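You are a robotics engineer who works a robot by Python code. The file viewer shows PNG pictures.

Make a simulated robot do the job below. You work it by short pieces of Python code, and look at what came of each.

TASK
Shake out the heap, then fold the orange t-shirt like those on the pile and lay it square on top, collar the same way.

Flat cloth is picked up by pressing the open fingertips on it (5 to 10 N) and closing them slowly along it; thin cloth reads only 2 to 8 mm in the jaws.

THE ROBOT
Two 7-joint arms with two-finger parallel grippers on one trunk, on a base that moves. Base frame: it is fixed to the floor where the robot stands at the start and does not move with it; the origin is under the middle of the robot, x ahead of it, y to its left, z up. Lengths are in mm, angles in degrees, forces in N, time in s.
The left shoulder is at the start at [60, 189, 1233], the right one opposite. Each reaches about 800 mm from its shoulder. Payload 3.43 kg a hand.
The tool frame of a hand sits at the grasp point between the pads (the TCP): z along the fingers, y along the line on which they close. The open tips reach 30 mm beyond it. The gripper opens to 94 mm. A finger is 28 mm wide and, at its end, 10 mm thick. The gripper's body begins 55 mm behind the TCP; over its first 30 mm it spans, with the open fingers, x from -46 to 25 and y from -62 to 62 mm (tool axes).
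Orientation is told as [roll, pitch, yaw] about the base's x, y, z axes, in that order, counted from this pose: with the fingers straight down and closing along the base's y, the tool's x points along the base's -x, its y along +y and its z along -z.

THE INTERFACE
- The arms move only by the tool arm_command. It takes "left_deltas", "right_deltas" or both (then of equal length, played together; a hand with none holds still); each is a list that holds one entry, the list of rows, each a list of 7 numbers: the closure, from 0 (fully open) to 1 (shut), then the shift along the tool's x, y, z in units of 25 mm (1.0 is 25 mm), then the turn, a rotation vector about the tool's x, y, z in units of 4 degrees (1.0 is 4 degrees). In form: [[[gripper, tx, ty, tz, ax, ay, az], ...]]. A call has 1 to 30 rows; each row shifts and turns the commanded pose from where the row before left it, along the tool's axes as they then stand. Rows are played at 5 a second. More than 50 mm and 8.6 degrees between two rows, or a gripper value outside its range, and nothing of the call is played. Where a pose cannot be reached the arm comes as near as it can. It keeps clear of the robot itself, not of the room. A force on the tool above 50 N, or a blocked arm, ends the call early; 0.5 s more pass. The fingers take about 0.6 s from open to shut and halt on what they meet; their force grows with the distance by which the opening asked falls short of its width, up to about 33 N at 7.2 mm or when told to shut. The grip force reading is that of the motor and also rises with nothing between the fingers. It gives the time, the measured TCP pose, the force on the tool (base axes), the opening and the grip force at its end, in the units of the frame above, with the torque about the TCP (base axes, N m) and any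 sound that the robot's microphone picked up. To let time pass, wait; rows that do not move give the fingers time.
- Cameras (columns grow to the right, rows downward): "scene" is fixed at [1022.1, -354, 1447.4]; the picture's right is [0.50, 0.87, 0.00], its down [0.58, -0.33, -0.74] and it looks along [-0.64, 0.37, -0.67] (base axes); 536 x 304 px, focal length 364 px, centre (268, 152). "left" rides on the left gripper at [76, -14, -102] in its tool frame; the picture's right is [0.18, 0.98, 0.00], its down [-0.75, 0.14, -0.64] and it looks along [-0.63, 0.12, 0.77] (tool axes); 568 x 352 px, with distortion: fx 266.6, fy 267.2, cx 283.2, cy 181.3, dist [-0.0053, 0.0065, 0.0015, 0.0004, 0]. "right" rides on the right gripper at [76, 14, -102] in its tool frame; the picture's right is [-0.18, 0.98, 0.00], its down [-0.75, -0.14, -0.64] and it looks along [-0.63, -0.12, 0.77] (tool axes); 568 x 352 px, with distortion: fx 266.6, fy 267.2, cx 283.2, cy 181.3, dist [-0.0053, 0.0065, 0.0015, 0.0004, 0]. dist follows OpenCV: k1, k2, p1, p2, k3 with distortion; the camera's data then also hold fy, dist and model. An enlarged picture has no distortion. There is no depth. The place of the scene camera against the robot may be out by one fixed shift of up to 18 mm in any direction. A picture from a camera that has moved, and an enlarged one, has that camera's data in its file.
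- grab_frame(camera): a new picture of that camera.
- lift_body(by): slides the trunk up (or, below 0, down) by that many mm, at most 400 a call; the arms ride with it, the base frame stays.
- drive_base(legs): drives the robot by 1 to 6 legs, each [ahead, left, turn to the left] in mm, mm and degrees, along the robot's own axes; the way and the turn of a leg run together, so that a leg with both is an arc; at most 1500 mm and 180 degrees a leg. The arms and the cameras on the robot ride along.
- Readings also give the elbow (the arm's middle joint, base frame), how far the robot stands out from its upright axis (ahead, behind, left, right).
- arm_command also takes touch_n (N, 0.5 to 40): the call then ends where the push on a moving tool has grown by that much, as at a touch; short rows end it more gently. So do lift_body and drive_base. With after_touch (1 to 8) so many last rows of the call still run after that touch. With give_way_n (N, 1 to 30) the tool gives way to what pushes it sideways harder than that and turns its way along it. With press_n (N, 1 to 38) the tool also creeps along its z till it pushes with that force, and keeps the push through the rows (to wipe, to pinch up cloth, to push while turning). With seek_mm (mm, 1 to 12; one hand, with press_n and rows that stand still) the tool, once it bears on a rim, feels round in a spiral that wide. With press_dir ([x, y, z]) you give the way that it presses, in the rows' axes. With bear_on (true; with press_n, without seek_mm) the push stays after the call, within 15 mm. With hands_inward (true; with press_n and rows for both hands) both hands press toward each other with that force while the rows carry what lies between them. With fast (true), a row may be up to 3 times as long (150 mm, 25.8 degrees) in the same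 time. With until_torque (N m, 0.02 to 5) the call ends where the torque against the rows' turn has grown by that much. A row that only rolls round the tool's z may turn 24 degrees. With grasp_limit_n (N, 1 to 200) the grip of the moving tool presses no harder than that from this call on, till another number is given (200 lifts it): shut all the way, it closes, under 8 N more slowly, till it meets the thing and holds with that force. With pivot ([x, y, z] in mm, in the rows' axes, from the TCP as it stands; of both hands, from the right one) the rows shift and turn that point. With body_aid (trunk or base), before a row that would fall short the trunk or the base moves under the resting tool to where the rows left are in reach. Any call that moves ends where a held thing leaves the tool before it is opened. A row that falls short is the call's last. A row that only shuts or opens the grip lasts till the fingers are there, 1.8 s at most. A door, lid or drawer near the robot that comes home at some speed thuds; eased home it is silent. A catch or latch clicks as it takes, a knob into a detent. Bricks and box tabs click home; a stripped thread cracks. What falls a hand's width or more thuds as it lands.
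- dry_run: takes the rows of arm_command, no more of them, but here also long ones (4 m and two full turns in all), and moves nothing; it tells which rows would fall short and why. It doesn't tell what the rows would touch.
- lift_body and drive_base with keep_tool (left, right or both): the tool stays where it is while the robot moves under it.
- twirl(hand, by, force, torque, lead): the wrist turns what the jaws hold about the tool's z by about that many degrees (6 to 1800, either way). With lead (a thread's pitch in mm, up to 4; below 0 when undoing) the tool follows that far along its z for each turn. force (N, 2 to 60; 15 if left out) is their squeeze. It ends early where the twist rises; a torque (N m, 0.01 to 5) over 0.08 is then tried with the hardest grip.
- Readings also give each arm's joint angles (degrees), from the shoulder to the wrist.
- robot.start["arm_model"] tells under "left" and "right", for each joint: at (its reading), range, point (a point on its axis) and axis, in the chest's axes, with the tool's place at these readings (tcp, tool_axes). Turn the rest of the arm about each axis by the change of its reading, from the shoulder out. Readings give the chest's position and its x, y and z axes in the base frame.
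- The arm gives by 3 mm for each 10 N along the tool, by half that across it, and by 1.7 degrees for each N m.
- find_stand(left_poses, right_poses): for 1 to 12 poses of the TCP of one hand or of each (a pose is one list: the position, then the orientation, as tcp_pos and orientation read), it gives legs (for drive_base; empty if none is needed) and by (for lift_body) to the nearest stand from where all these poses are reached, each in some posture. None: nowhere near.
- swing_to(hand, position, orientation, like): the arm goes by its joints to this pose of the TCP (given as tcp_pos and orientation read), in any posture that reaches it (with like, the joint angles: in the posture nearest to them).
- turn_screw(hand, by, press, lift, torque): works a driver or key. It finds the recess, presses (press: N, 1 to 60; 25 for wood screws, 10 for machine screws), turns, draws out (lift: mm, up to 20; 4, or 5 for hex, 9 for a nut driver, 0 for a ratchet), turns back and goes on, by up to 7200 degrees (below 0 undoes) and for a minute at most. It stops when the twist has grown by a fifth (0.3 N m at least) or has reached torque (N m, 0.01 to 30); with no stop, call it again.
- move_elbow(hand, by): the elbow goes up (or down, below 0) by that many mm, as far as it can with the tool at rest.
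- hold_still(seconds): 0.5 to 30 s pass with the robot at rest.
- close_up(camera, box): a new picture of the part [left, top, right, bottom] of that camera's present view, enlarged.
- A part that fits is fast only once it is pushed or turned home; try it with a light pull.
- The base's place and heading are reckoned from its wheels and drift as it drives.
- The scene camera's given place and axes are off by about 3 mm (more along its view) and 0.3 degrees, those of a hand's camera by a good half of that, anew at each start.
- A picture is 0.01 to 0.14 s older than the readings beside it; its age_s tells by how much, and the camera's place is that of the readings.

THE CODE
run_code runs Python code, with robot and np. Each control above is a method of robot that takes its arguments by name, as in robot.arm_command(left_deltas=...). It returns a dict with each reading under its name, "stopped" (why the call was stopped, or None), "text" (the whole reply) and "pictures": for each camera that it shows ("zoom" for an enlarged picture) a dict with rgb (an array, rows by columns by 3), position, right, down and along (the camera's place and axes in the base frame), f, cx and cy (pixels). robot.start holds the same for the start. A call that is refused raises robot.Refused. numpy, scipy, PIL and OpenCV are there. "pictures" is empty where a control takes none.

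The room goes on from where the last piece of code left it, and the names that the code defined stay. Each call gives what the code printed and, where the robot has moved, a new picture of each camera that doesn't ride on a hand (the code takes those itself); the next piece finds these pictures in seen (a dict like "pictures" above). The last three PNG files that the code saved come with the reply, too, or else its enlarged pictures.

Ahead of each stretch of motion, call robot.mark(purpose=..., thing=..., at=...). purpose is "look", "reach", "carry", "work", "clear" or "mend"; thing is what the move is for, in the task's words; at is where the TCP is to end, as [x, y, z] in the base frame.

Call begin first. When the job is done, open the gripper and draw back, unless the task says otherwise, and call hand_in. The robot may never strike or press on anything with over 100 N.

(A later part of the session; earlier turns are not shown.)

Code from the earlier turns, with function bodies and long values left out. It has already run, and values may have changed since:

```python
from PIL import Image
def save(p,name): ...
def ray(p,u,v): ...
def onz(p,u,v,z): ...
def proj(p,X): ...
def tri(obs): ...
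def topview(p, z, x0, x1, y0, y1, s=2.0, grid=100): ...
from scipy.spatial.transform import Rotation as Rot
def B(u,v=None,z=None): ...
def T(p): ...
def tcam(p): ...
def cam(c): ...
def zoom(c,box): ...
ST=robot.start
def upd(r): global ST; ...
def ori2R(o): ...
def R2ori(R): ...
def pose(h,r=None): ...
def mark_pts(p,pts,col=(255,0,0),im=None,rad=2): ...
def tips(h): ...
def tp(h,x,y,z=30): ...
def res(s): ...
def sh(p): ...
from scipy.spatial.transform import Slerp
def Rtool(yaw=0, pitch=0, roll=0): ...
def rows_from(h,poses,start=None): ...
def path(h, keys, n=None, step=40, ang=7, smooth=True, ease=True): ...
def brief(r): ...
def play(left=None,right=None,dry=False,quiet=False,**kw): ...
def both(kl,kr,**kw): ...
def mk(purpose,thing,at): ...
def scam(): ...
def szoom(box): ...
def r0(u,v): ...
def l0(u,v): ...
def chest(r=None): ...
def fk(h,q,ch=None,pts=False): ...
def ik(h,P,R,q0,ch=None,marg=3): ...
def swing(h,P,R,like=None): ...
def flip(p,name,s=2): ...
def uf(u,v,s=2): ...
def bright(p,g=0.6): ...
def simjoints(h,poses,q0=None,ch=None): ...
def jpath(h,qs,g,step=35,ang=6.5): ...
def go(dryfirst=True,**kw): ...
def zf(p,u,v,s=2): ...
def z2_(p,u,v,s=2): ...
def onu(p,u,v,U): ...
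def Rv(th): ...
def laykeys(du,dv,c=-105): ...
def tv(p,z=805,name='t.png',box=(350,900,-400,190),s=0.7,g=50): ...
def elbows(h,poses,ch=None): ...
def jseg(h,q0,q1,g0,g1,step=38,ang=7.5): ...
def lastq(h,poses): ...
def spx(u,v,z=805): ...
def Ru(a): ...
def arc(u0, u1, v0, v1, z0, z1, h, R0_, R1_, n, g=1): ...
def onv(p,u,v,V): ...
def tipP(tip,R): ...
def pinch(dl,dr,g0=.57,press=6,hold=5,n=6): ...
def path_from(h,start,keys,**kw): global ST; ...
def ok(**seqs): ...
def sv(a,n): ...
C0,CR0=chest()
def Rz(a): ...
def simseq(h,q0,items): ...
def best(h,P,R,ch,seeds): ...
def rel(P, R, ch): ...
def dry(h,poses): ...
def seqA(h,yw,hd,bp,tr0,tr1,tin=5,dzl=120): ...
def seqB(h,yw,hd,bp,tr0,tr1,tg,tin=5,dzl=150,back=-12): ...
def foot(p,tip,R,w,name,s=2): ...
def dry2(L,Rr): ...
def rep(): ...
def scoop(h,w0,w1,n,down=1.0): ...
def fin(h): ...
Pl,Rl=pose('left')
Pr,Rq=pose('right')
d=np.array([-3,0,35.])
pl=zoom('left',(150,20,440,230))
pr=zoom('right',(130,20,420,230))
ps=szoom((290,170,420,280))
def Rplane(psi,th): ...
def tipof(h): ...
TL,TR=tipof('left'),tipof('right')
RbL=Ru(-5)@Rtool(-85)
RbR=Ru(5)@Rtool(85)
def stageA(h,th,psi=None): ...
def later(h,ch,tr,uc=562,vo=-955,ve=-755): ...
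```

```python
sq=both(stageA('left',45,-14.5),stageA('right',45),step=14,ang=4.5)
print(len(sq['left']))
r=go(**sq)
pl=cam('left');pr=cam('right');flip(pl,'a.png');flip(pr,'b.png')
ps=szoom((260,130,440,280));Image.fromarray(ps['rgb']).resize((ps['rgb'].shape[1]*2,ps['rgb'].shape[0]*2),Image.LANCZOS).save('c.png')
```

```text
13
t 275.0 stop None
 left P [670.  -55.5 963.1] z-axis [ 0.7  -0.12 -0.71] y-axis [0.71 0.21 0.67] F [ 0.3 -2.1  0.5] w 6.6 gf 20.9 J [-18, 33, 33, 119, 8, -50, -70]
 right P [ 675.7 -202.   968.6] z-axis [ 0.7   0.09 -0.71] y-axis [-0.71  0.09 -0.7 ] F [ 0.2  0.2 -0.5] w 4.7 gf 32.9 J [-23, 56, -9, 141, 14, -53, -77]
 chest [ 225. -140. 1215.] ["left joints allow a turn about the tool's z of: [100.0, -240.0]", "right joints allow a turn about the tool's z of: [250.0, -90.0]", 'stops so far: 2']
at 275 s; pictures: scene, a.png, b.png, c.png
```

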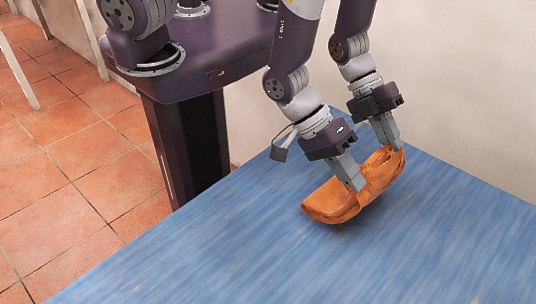

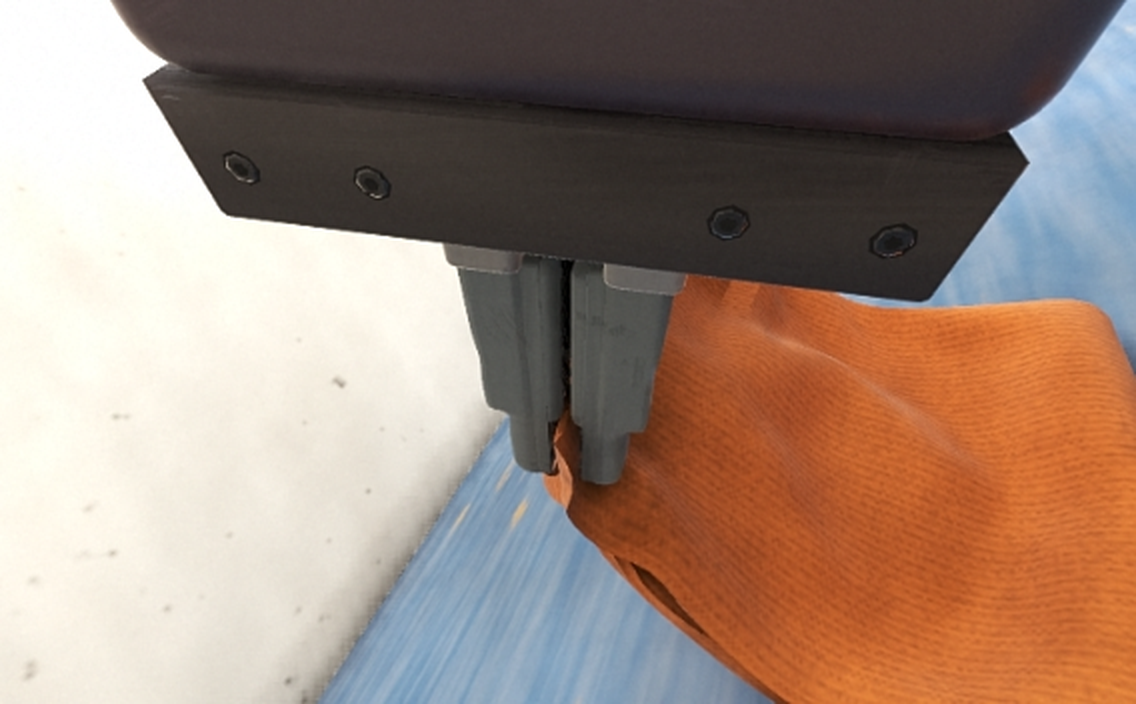

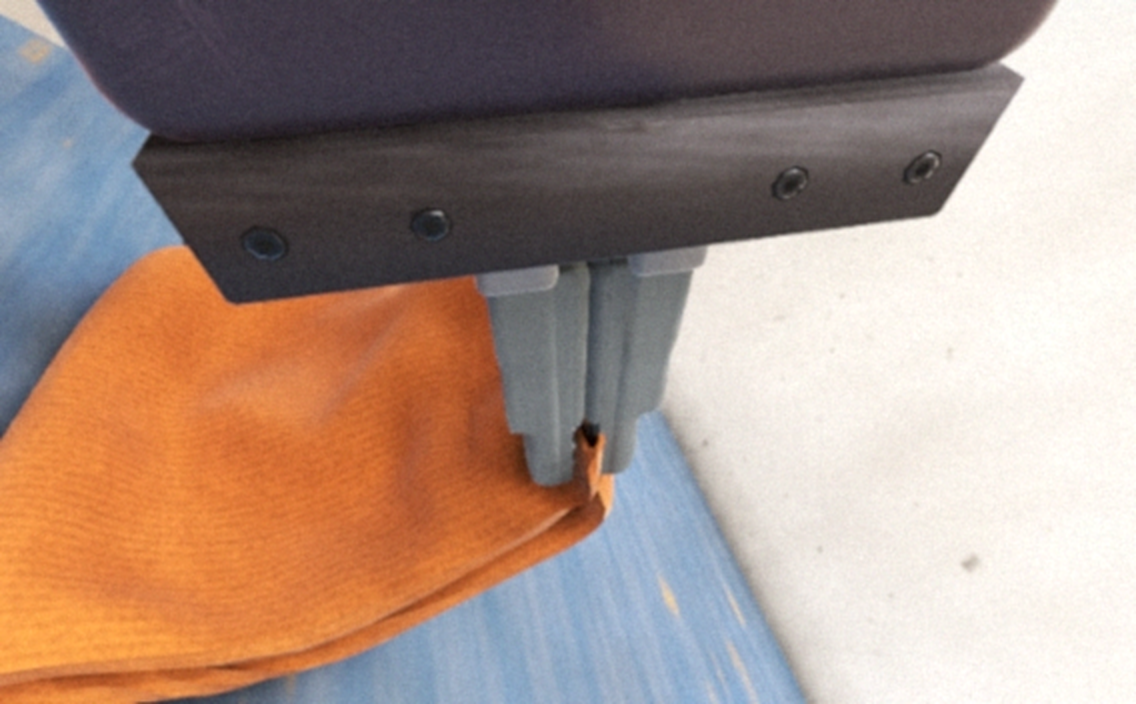

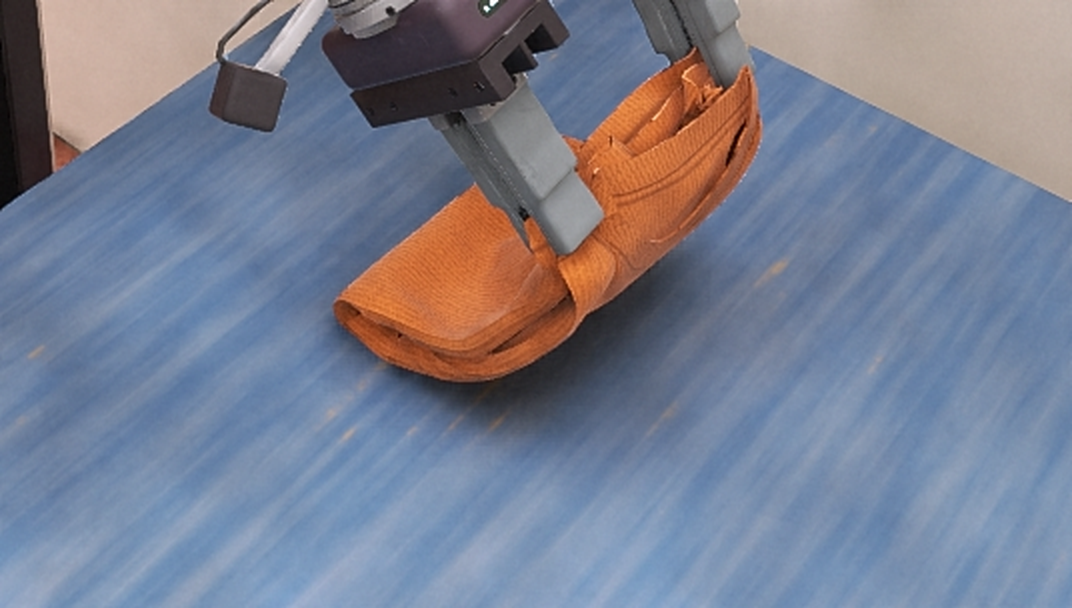

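```python
mk('carry','orange t-shirt, folded',pose('left')[0]+[0,0,175])
r=upd(robot.lift_body(by=175));brief(r)
pl=cam('left');pr=cam('right');flip(pl,'a.png');flip(pr,'b.png')
ps=szoom((260,20,460,220));Image.fromarray(ps['rgb']).resize((ps['rgb'].shape[1]*3,ps['rgb'].shape[0]*3),Image.LANCZOS).save('c.png')
```

```text
t 277.7 stop None
 left P [ 670.4  -56.2 1137.4] z-axis [ 0.7  -0.12 -0.7 ] y-axis [0.71 0.21 0.67] F [ 0.3 -2.2  0.2] w 6.6 gf 20.1 J [-18, 33, 33, 119, 8, -50, -70]
 right P [ 676.3 -201.3 1142.5] z-axis [ 0.7   0.09 -0.71] y-axis [-0.71  0.09 -0.7 ] F [ 0.   0.1 -0.5] w 4.7 gf 32.6 J [-24, 56, -9, 141, 15, -53, -77]
 chest [ 225. -140. 1389.] ['stops so far: 2']
at 279 s; pictures: scene, a.png, b.png, c.png
```

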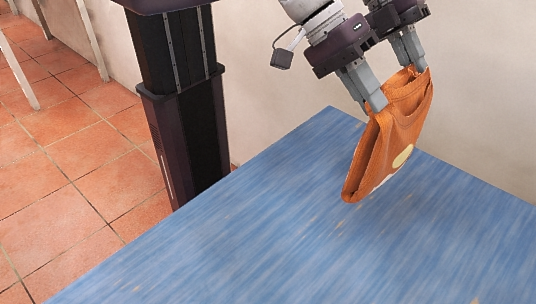

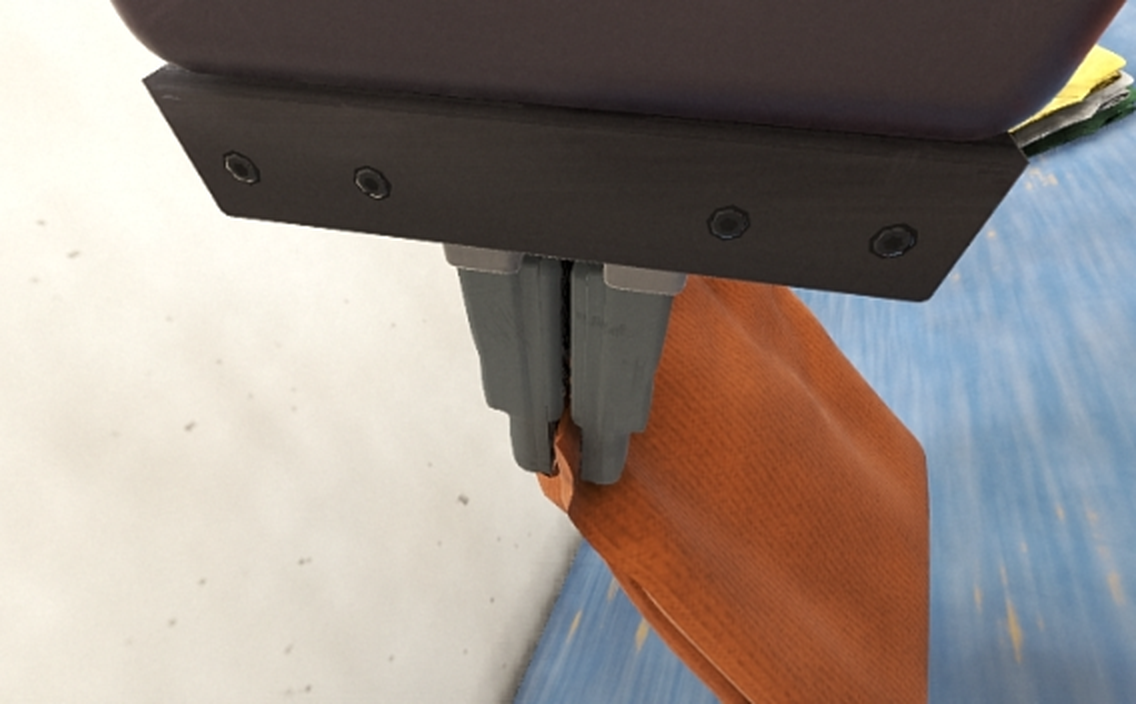

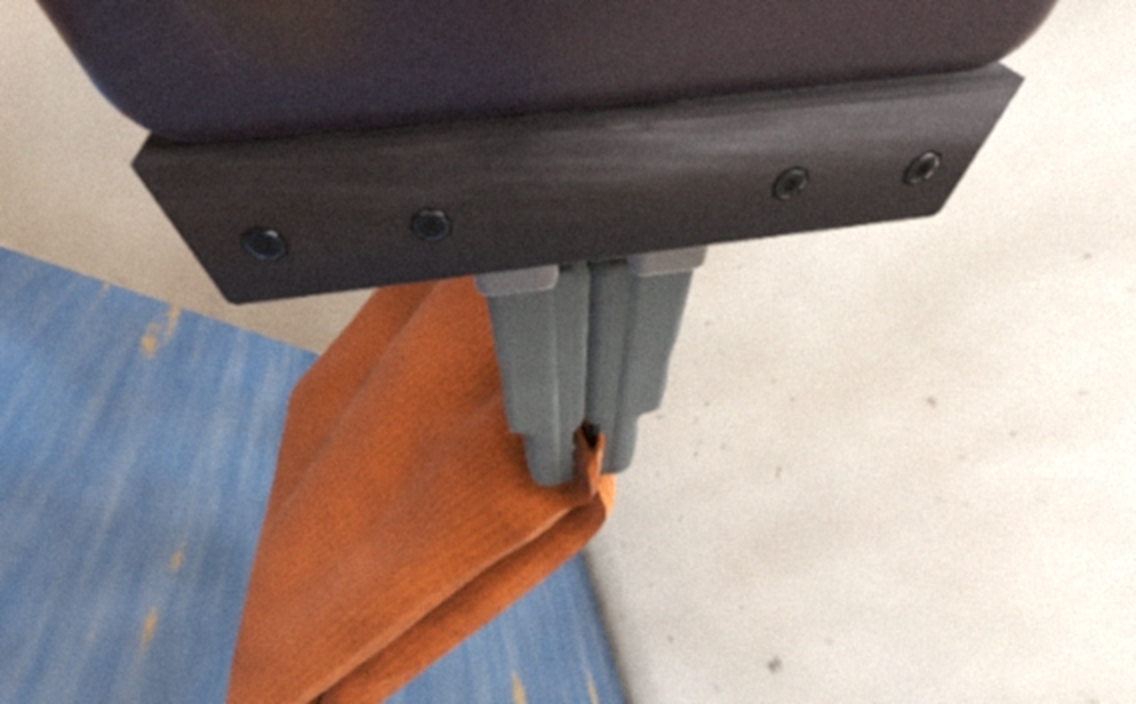

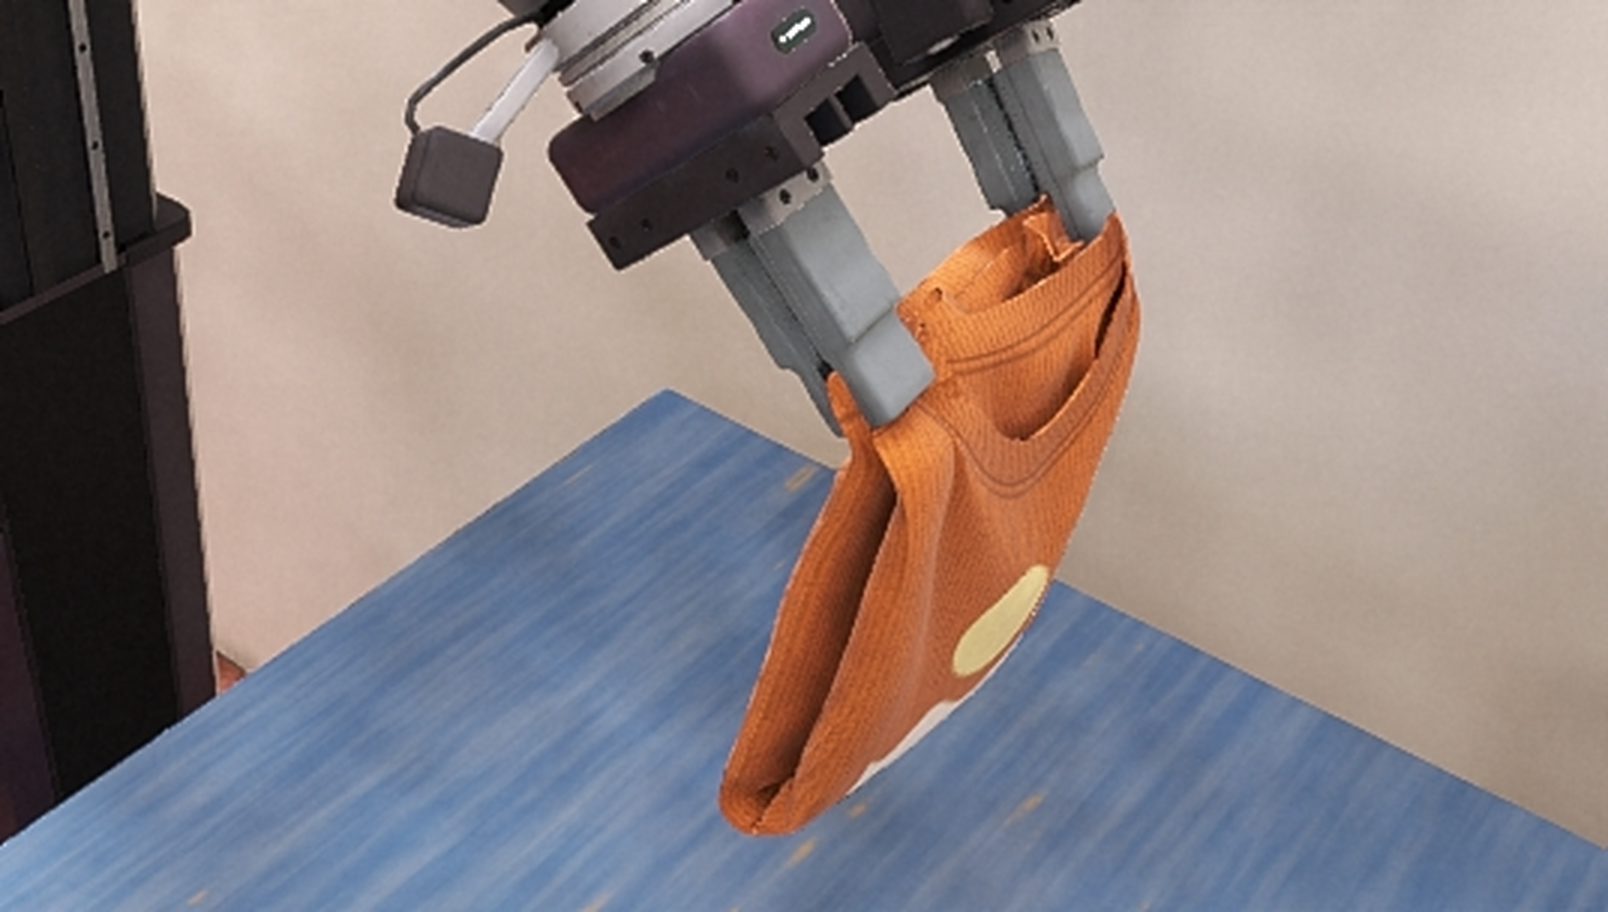

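```python
print('right bottom',tri([(ps,765/3,830/3),zf(pl,926,455)]))
print('right bottom on v=-225',onv(ps,765/3,830/3,-225),onv(*zf(pl,926,455),-225))
for V in (-20,-30,-40): print('left bottom',onv(*zf(pr,291,395),V))
print(tipof('left'),tipof('right'))
a=zoom('left',(0,250,90,352));flip(a,'a.png',1)
print(ST['robot x, y, heading'],ST['stands out'])
```

```text
right bottom (array([ 674.26215847, -211.3658643 ,  912.73612846]), [13.527038047888247, 13.527038047887908])
right bottom on v=-225 [ 695.22934463 -225.          934.62796436] [ 664.48644731 -225.          903.77719752]
left bottom [697.80257745 -20.         917.73167795]
left bottom [693.9040909  -30.         928.24252106]
left bottom [690.00560434 -40.         938.75336416]
[ 691.38969032  -59.89789136 1116.27511194] [ 697.33067612 -198.61664634 1121.30765476]
[251.2, -71.2, 16.8] [480.0, 260.0, 270.0, 280.0]
at 279 s; pictures: a.png
```

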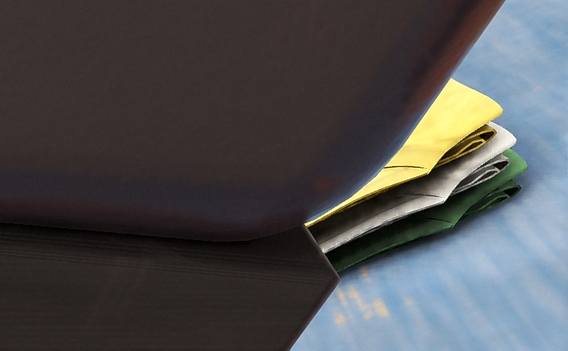

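```python
C,CR=chest();hd0=np.degrees(np.arctan2(CR[1,0],CR[0,0]))
th=-45-hd0;d=CR.T@(np.array([190,-415,C[2]])-C);k=np.radians(th/2)/np.sin(np.radians(th/2))
leg=(Rz(-th/2)@d*k)[:2];print(leg,th)
mk('carry','orange t-shirt, folded',np.array([190,-415,0])+Rz(th)@(pose('left')[0]-C*[1,1,0]))
r=upd(robot.drive_base(legs=[[float(leg[0]),float(leg[1]),float(th)]]));brief(r)
pl1=cam('left');pr1=cam('right');flip(pl1,'a.png');flip(pr1,'b.png')
```

```text
[  73.60884386 -274.81403589] -45.33162185840043
t 282.3 stop None
 left P [ 569.8 -667.5 1137.8] z-axis [ 0.42 -0.57 -0.7 ] y-axis [ 0.66 -0.34  0.67] F [-1.2 -1.5  0.4] w 6.2 gf 20.3 J [-18, 33, 33, 119, 8, -50, -70]
 right P [ 473.2 -776.3 1143.9] z-axis [ 0.56 -0.43 -0.71] y-axis [-0.45  0.56 -0.7 ] F [ 0.   0.  -0.6] w 4.7 gf 32.8 J [-24, 56, -9, 141, 16, -52, -78]
 chest [ 190. -420. 1389.] ['stops so far: 2']
at 283 s; pictures: scene, a.png, b.png
```

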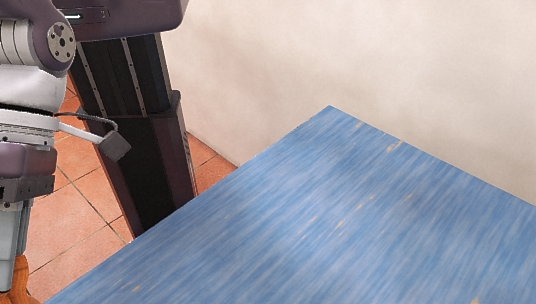

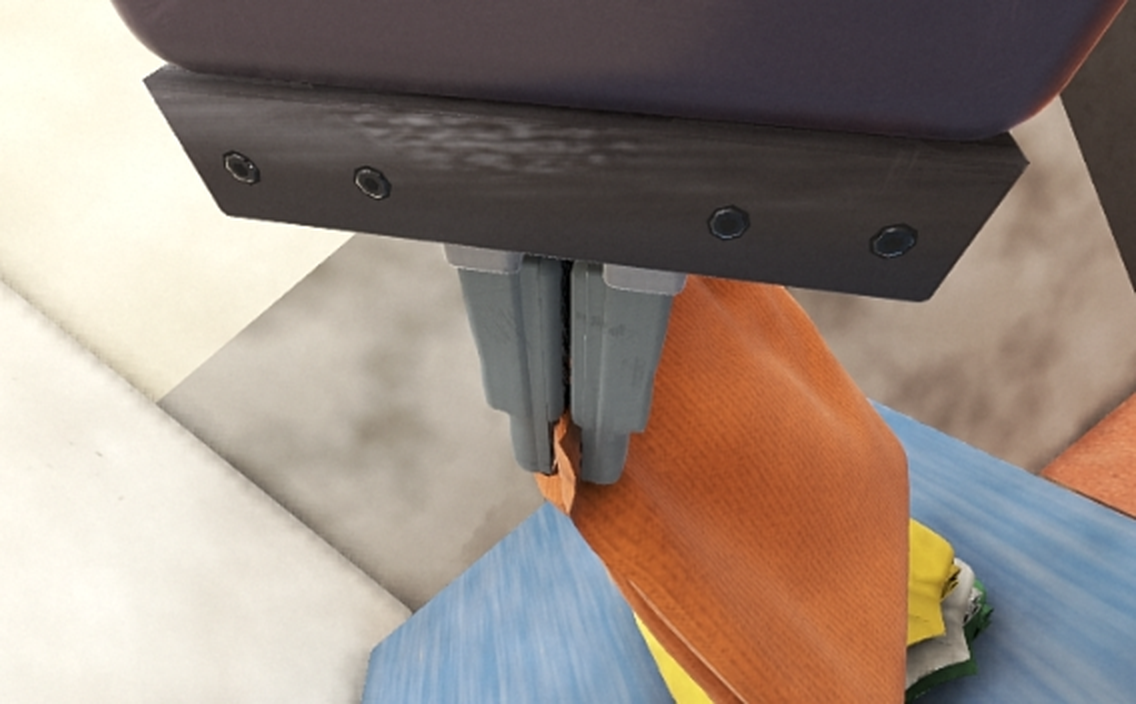

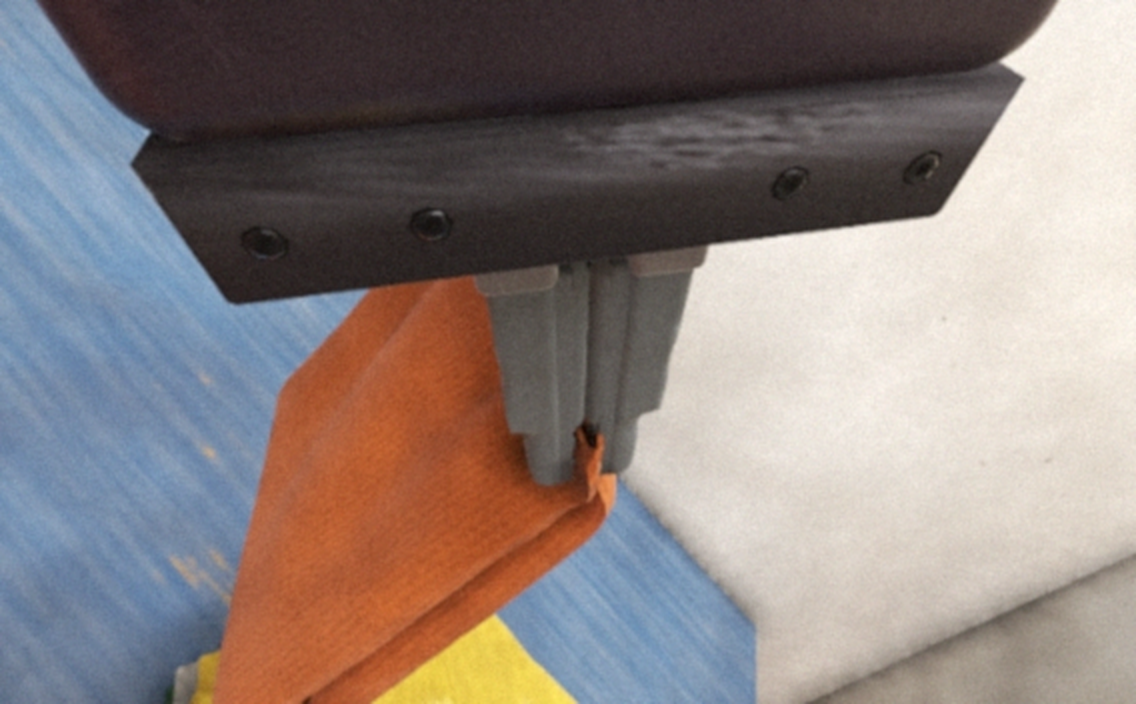

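```python
sv(np.hstack([topview(pl1,870,380,780,-1050,-600,0.8,50),topview(pr1,870,380,780,-1050,-600,0.8,50)]),'c.png')
za=zoom('left',(60,0,130,110));flip(za,'a.png',2)
zb=zoom('right',(260,0,500,60));flip(zb,'b.png',2)
print(tipof('left'),tipof('right'))
```

```text
[ 582.39110911 -684.71745818 1116.66629245] [ 490.11194566 -789.12615257 1122.73045811]
at 284 s; pictures: c.png, a.png, b.png
```

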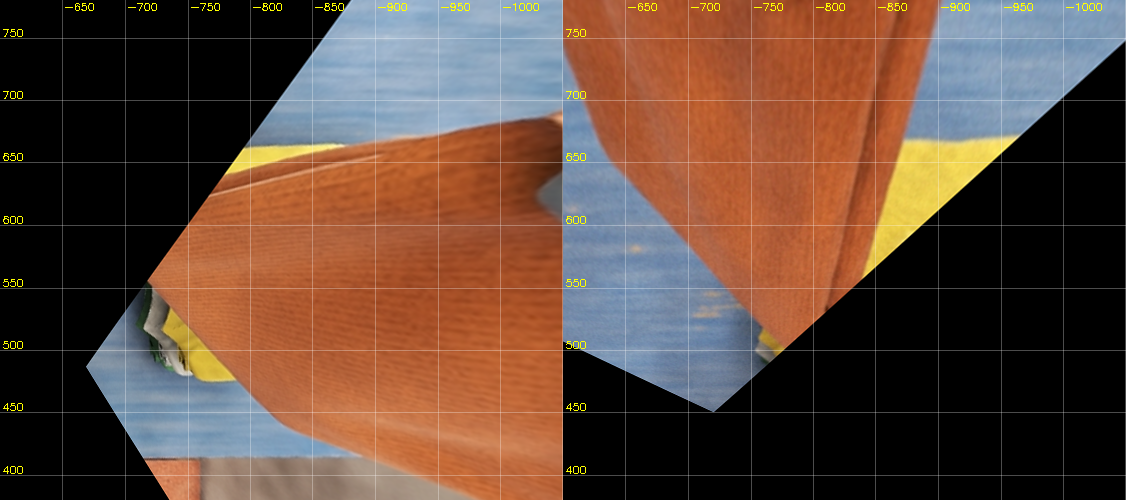

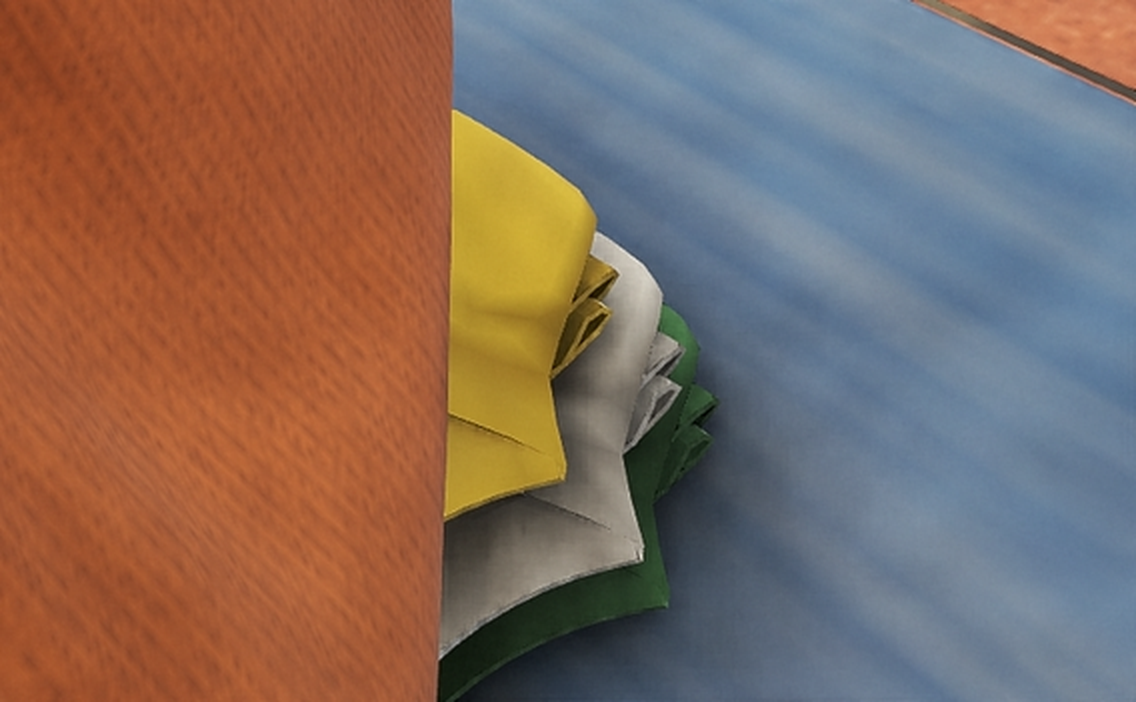

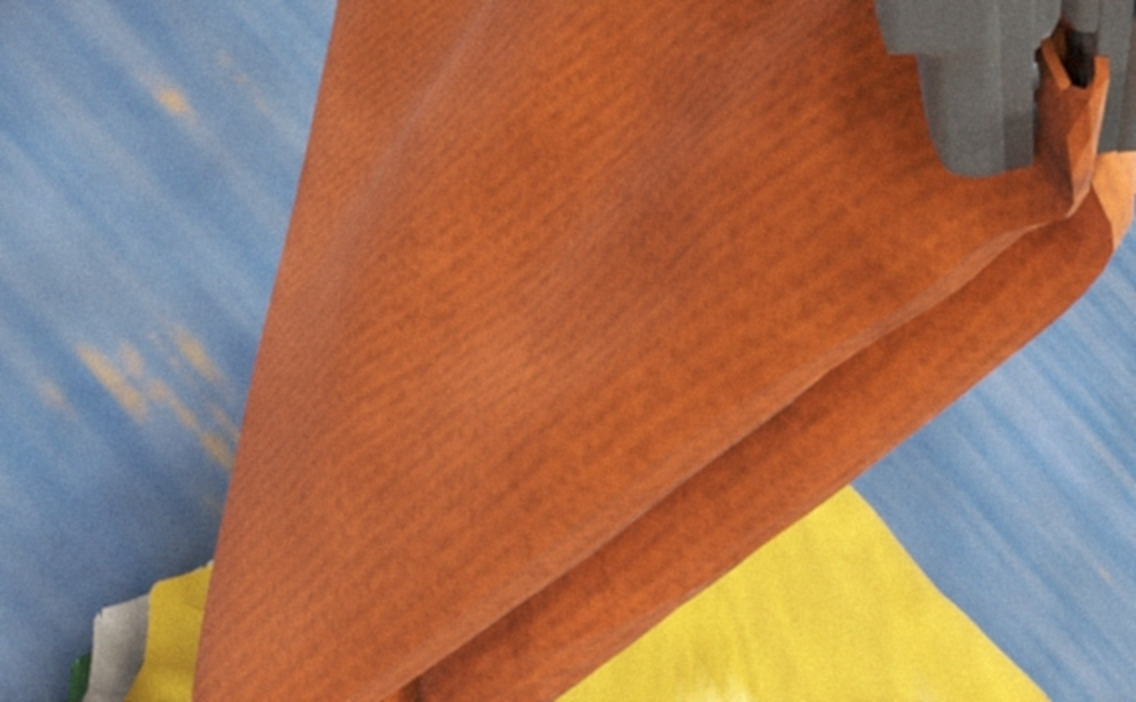

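```python
TL,TR=tipof('left'),tipof('right');RL0=pose('left')[1];RR0=pose('right')[1]
RLo=Rz(-90)@Rv(45)@RbL;RRo=Rz(-90)@Rv(45)@RbR
mid=(TL+TR)/2;print(mid)
def carry(n,end,RLe,RRe,aend,dzr=5):
    TL,TR=tipof('left'),tipof('right');mid=(TL+TR)/2;d=TL-TR;a0=np.degrees(np.arctan2(d[1],d[0]));Ls=np.hypot(d[0],d[1])
    sl=Slerp([0,1],Rot.from_matrix([pose('left')[1],RLe]));sr=Slerp([0,1],Rot.from_matrix([pose('right')[1],RRe]))
    L=[];Rr=[]
    for t in np.linspace(0,1,n+1)[1:]:
        s=(1-np.cos(np.pi*t))/2;s=0.5*s+0.5*t
        m=mid+(np.array(end)-mid)*s;e=Rz(a0+(aend-a0)*s)@[Ls/2,0,0]+np.array([0,0,(d[2]+(-dzr-d[2])*s)/2])
        Ra=sl(s).as_matrix();Rb=sr(s).as_matrix()
        L.append((tipP(m+e,Ra),Ra,1));Rr.append((tipP(m-e,Rb),Rb,1))
    return dict(left=L,right=Rr)
sq=carry(13,(570,-900,1118),RLo,RRo,2)
ch=chest()
def rest(h,tr=45,uc=570):
    s=1 if h=='left' else -1;R=RLo if h=='left' else RRo
    o=[(tipP((uc+s*70,-960,1100),R),R,1)]
    for t in np.linspace(0,1,6): o.append((tipP((uc+s*70,-960+205*t,1070-190*t),R),R,1))
    o+=[(tipP((uc+s*70,-700,885),R),R,.6),(tipP((uc+s*70,-690,950),R),R,.6)]
    return o
t=dry2(sq['left']+rest('left'),sq['right']+rest('right'));print(t)
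if 'every row' in t:
    mk('carry','orange t-shirt, folded',tipP((640,-760,880),RLo))
    r=go(**sq)
    pl2=cam('left');pr2=cam('right');flip(pl2,'a.png');flip(pr2,'b.png')
    sv(np.hstack([topview(pl2,870,380,780,-1050,-600,0.8,50),topview(pr2,870,380,780,-1050,-600,0.8,50)]),'c.png')
```

```text
[ 536.25152738 -736.92180537 1119.69837528]
every row is in reach
t 287.6 stop None
 left P [ 643.3 -875.4 1137. ] z-axis [-0.09 -0.71 -0.7 ] y-axis [ 0.09 -0.71  0.7 ] F [-1.3 -1.4 -0.2] w 6.2 gf 20.1 J [-10, 69, -2, 74, -93, -29, -20]
 right P [ 497.9 -880.8 1140.5] z-axis [ 0.09 -0.7  -0.71] y-axis [ 0.08  0.71 -0.7 ] F [ 0.6  0.1 -0.5] w 4.7 gf 32.5 J [-23, 65, -15, 113, 81, -40, -105]
 chest [ 192. -420. 1389.] ["left joints allow a turn about the tool's z of: [190.0, -190.0]", "right joints allow a turn about the tool's z of: [270.0, -60.0]", 'stops so far: 2']
at 289 s; pictures: scene, a.png, b.png, c.png
```

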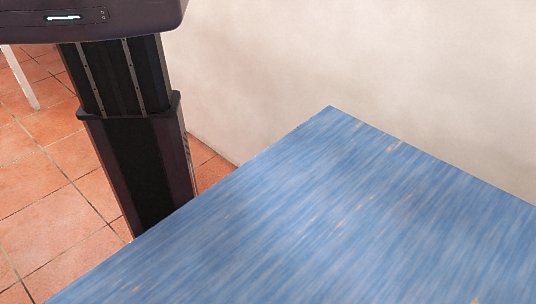

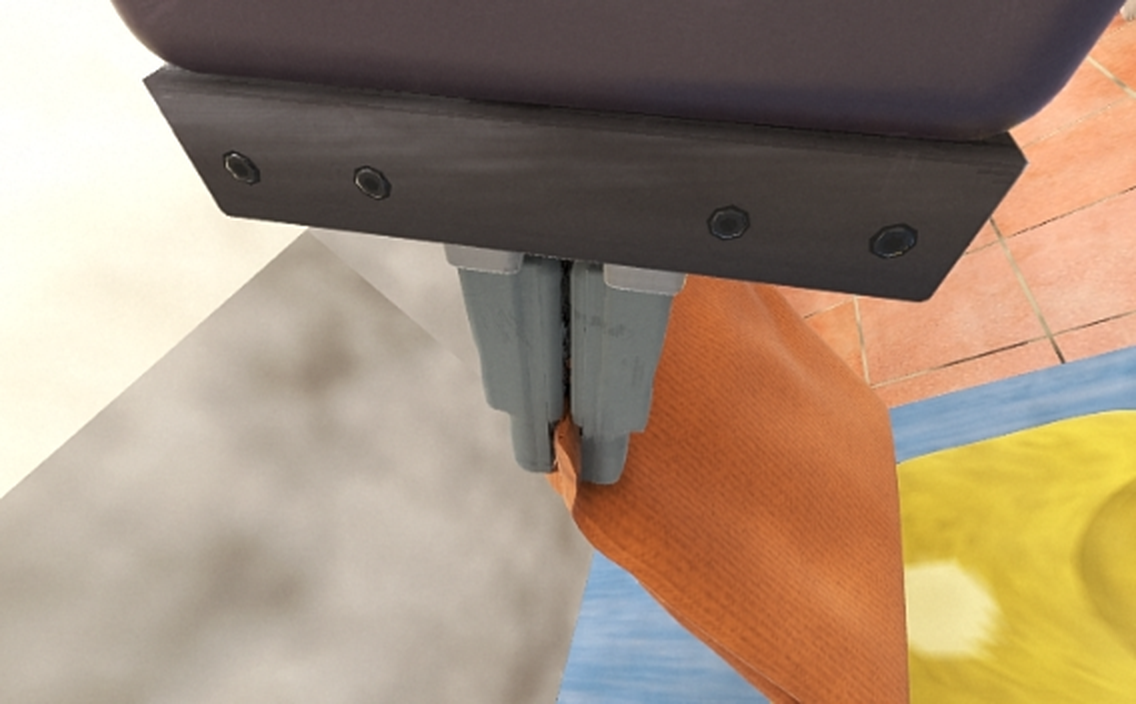

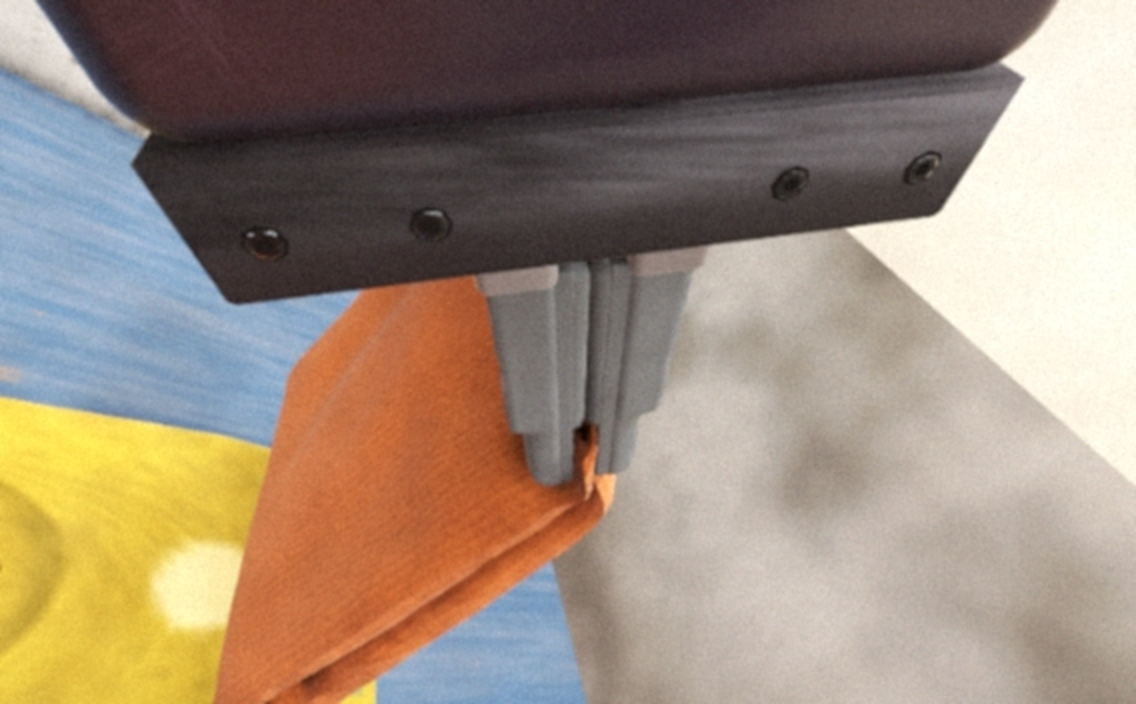

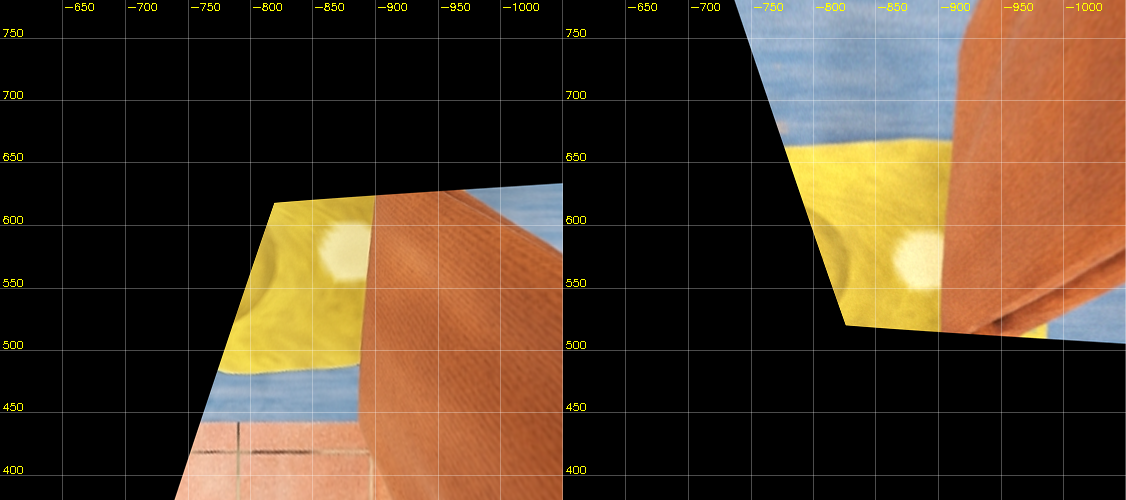

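```python
print(tipof('left'),tipof('right'),pl2['position'],pr2['position'])
sq=carry(8,(576,-974,1084),RLo,RRo,3.5)
r=go(**sq)
print(tipof('left'),tipof('right'))
pl3=cam('left');pr3=cam('right');flip(pl3,'a.png');flip(pr3,'b.png')
sv(np.hstack([topview(pl3,866,380,780,-1100,-700,0.7,50),topview(pr3,866,380,780,-1100,-700,0.7,50)]),'c.png')
```

```text
[ 640.59795324 -896.6290709  1115.92679429] [ 500.46690565 -901.89826294 1119.32601918] [ 726.25307362 -792.28633275 1188.5       ] [ 414.14188815 -799.7688394  1195.2       ]
t 291.8 stop None
 left P [ 648.4 -948.4 1102.7] z-axis [-0.08 -0.7  -0.71] y-axis [ 0.08 -0.71  0.7 ] F [-1.5 -1.  -0.3] w 6.2 gf 20.0 J [-14, 94, -12, 41, -124, -32, 18]
 right P [ 502.9 -956.7 1107.9] z-axis [ 0.09 -0.7  -0.7 ] y-axis [ 0.09  0.71 -0.7 ] F [ 0.3  0.2 -0.7] w 4.7 gf 32.8 J [-14, 73, -16, 101, 77, -36, -110]
 chest [ 192. -420. 1389.] ["left joints allow a turn about the tool's z of: [190.0, -150.0]", "right joints allow a turn about the tool's z of: [280.0, -60.0]", 'stops so far: 2']
[ 645.88648735 -969.38817153 1081.45300716] [ 505.57022941 -977.87430103 1086.78542189]
at 293 s; pictures: scene, a.png, b.png, c.png
```

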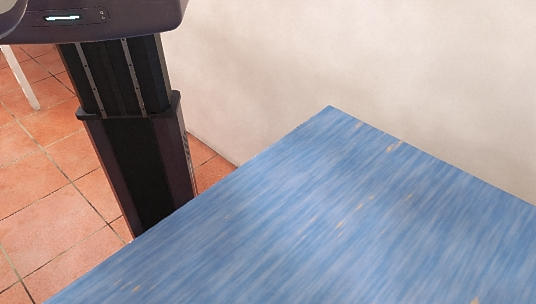

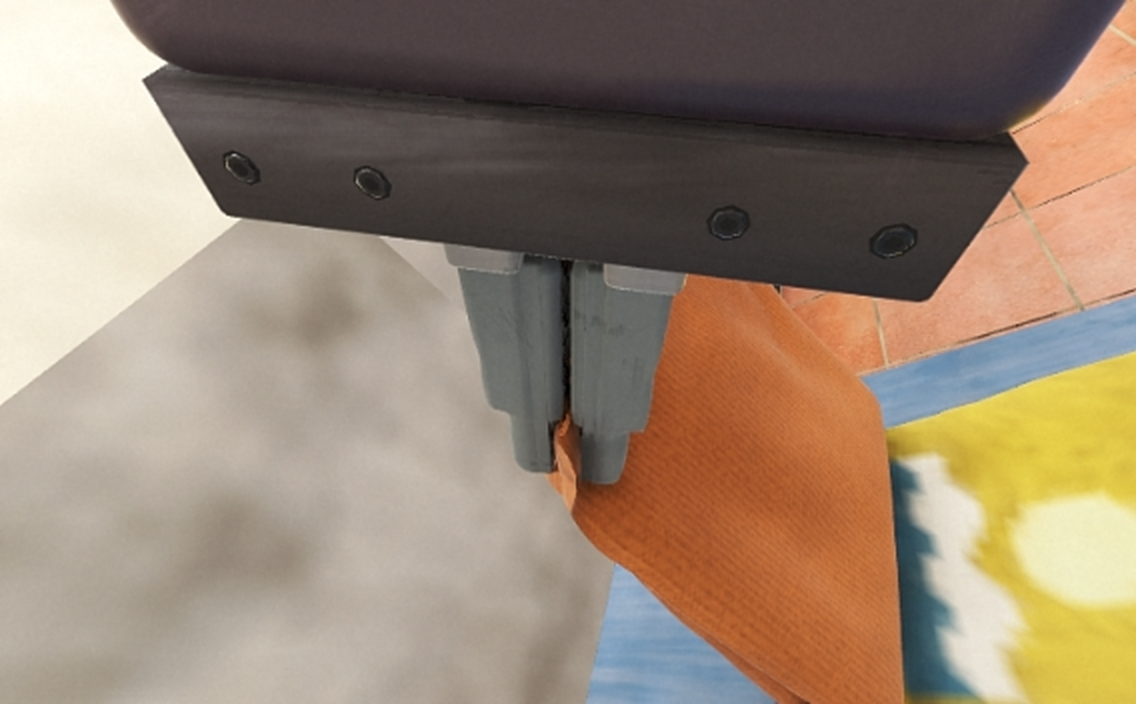

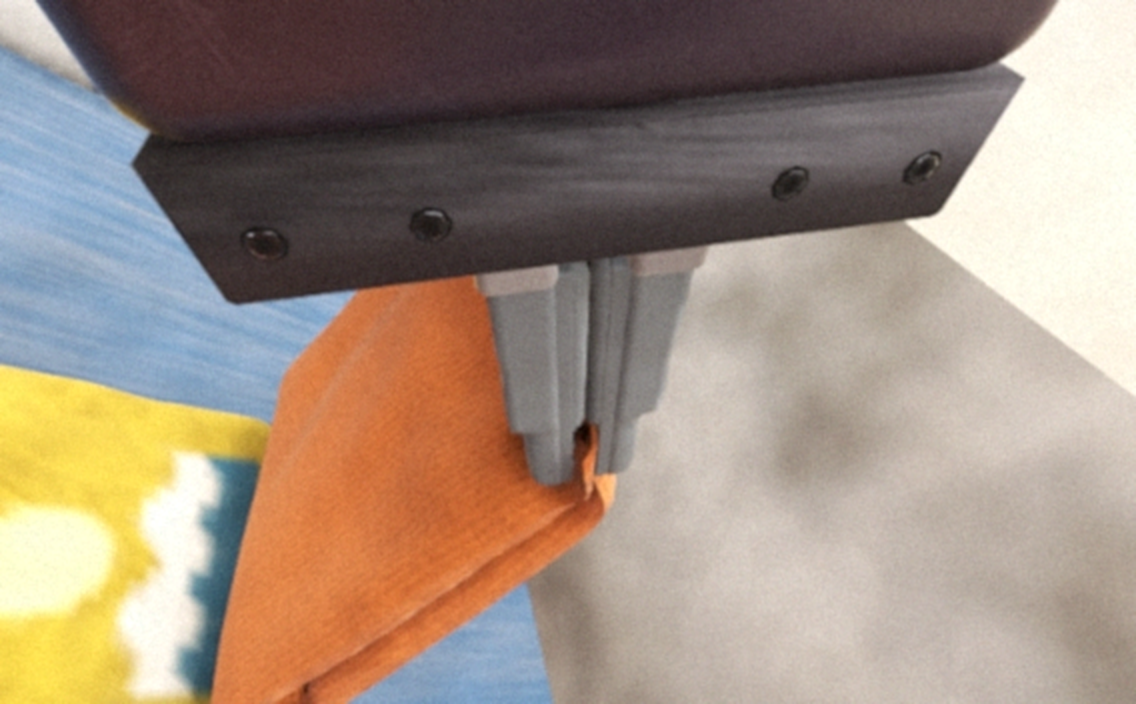

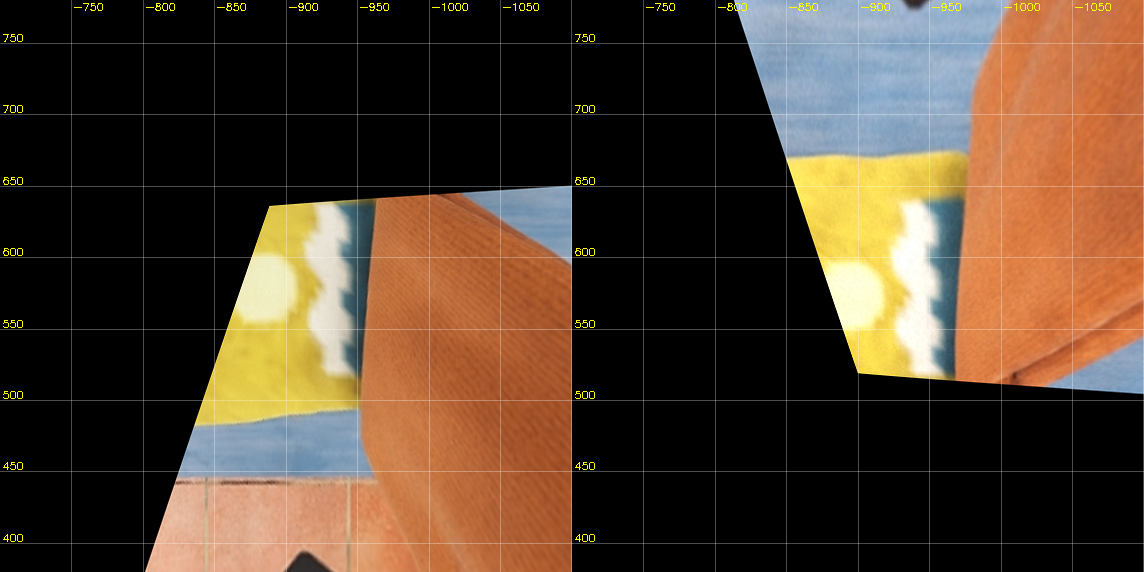

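```python
print(onz(scam(),303,207,815))
def laypath(pts,n,Rs=None,g=1):
    # pts: list of (uc, v_left, z_left); right hand keeps its offset
    TL,TR=tipof('left'),tipof('right');off=np.array([-140.3,-9,5.])
    kl=[];kr=[]
    for i,(uc,v,z) in enumerate(pts):
        a=np.array([uc+70.15,v,z]);Ra,Rb=(RLo,RRo) if Rs is None else Rs[i]
        kl.append((tipP(a,Ra),Ra,g));kr.append((tipP(a+off,Rb),Rb,g))
    return dict(left=path('left',kl,n=n),right=path('right',kr,n=n))
sq=laypath([(572,-982,1072),(571,-978,1056),(571,-950,1043),(571,-915,1020)],12)
print(ok(**sq))
```

```text
[ 583.20915104 -211.16963729  815.        ]
True
at 293 s; pictures: scene
```

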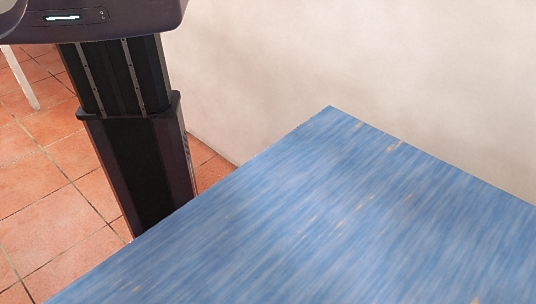

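```python
r=go(**sq)
print(tipof('left'),tipof('right'))
pl4=cam('left');pr4=cam('right');flip(pl4,'a.png');flip(pr4,'b.png')
sv(np.hstack([topview(pl4,864,380,780,-1100,-700,0.7,50),topview(pr4,864,380,780,-1100,-700,0.7,50)]),'c.png')
```

```text
t 296.2 stop None
 left P [ 643.3 -895.  1041.9] z-axis [-0.08 -0.71 -0.7 ] y-axis [ 0.09 -0.71  0.7 ] F [-1.3 -1.1  0. ] w 6.2 gf 20.1 J [-12, 85, 4, 51, -95, -28, -17]
 right P [ 498.8 -903.  1045.5] z-axis [ 0.09 -0.7  -0.7 ] y-axis [ 0.09  0.71 -0.7 ] F [ 0.2  0.2 -0.5] w 4.7 gf 32.4 J [-20, 79, -12, 100, 72, -40, -97]
 chest [ 192. -420. 1390.] ["left joints allow a turn about the tool's z of: [180.0, -190.0]", "right joints allow a turn about the tool's z of: [270.0, -70.0]", 'stops so far: 2']
[ 640.72249813 -916.2908269  1020.88169667] [ 501.51429138 -924.12284202 1024.38073322]
at 296 s; pictures: scene, a.png, b.png, c.png
```

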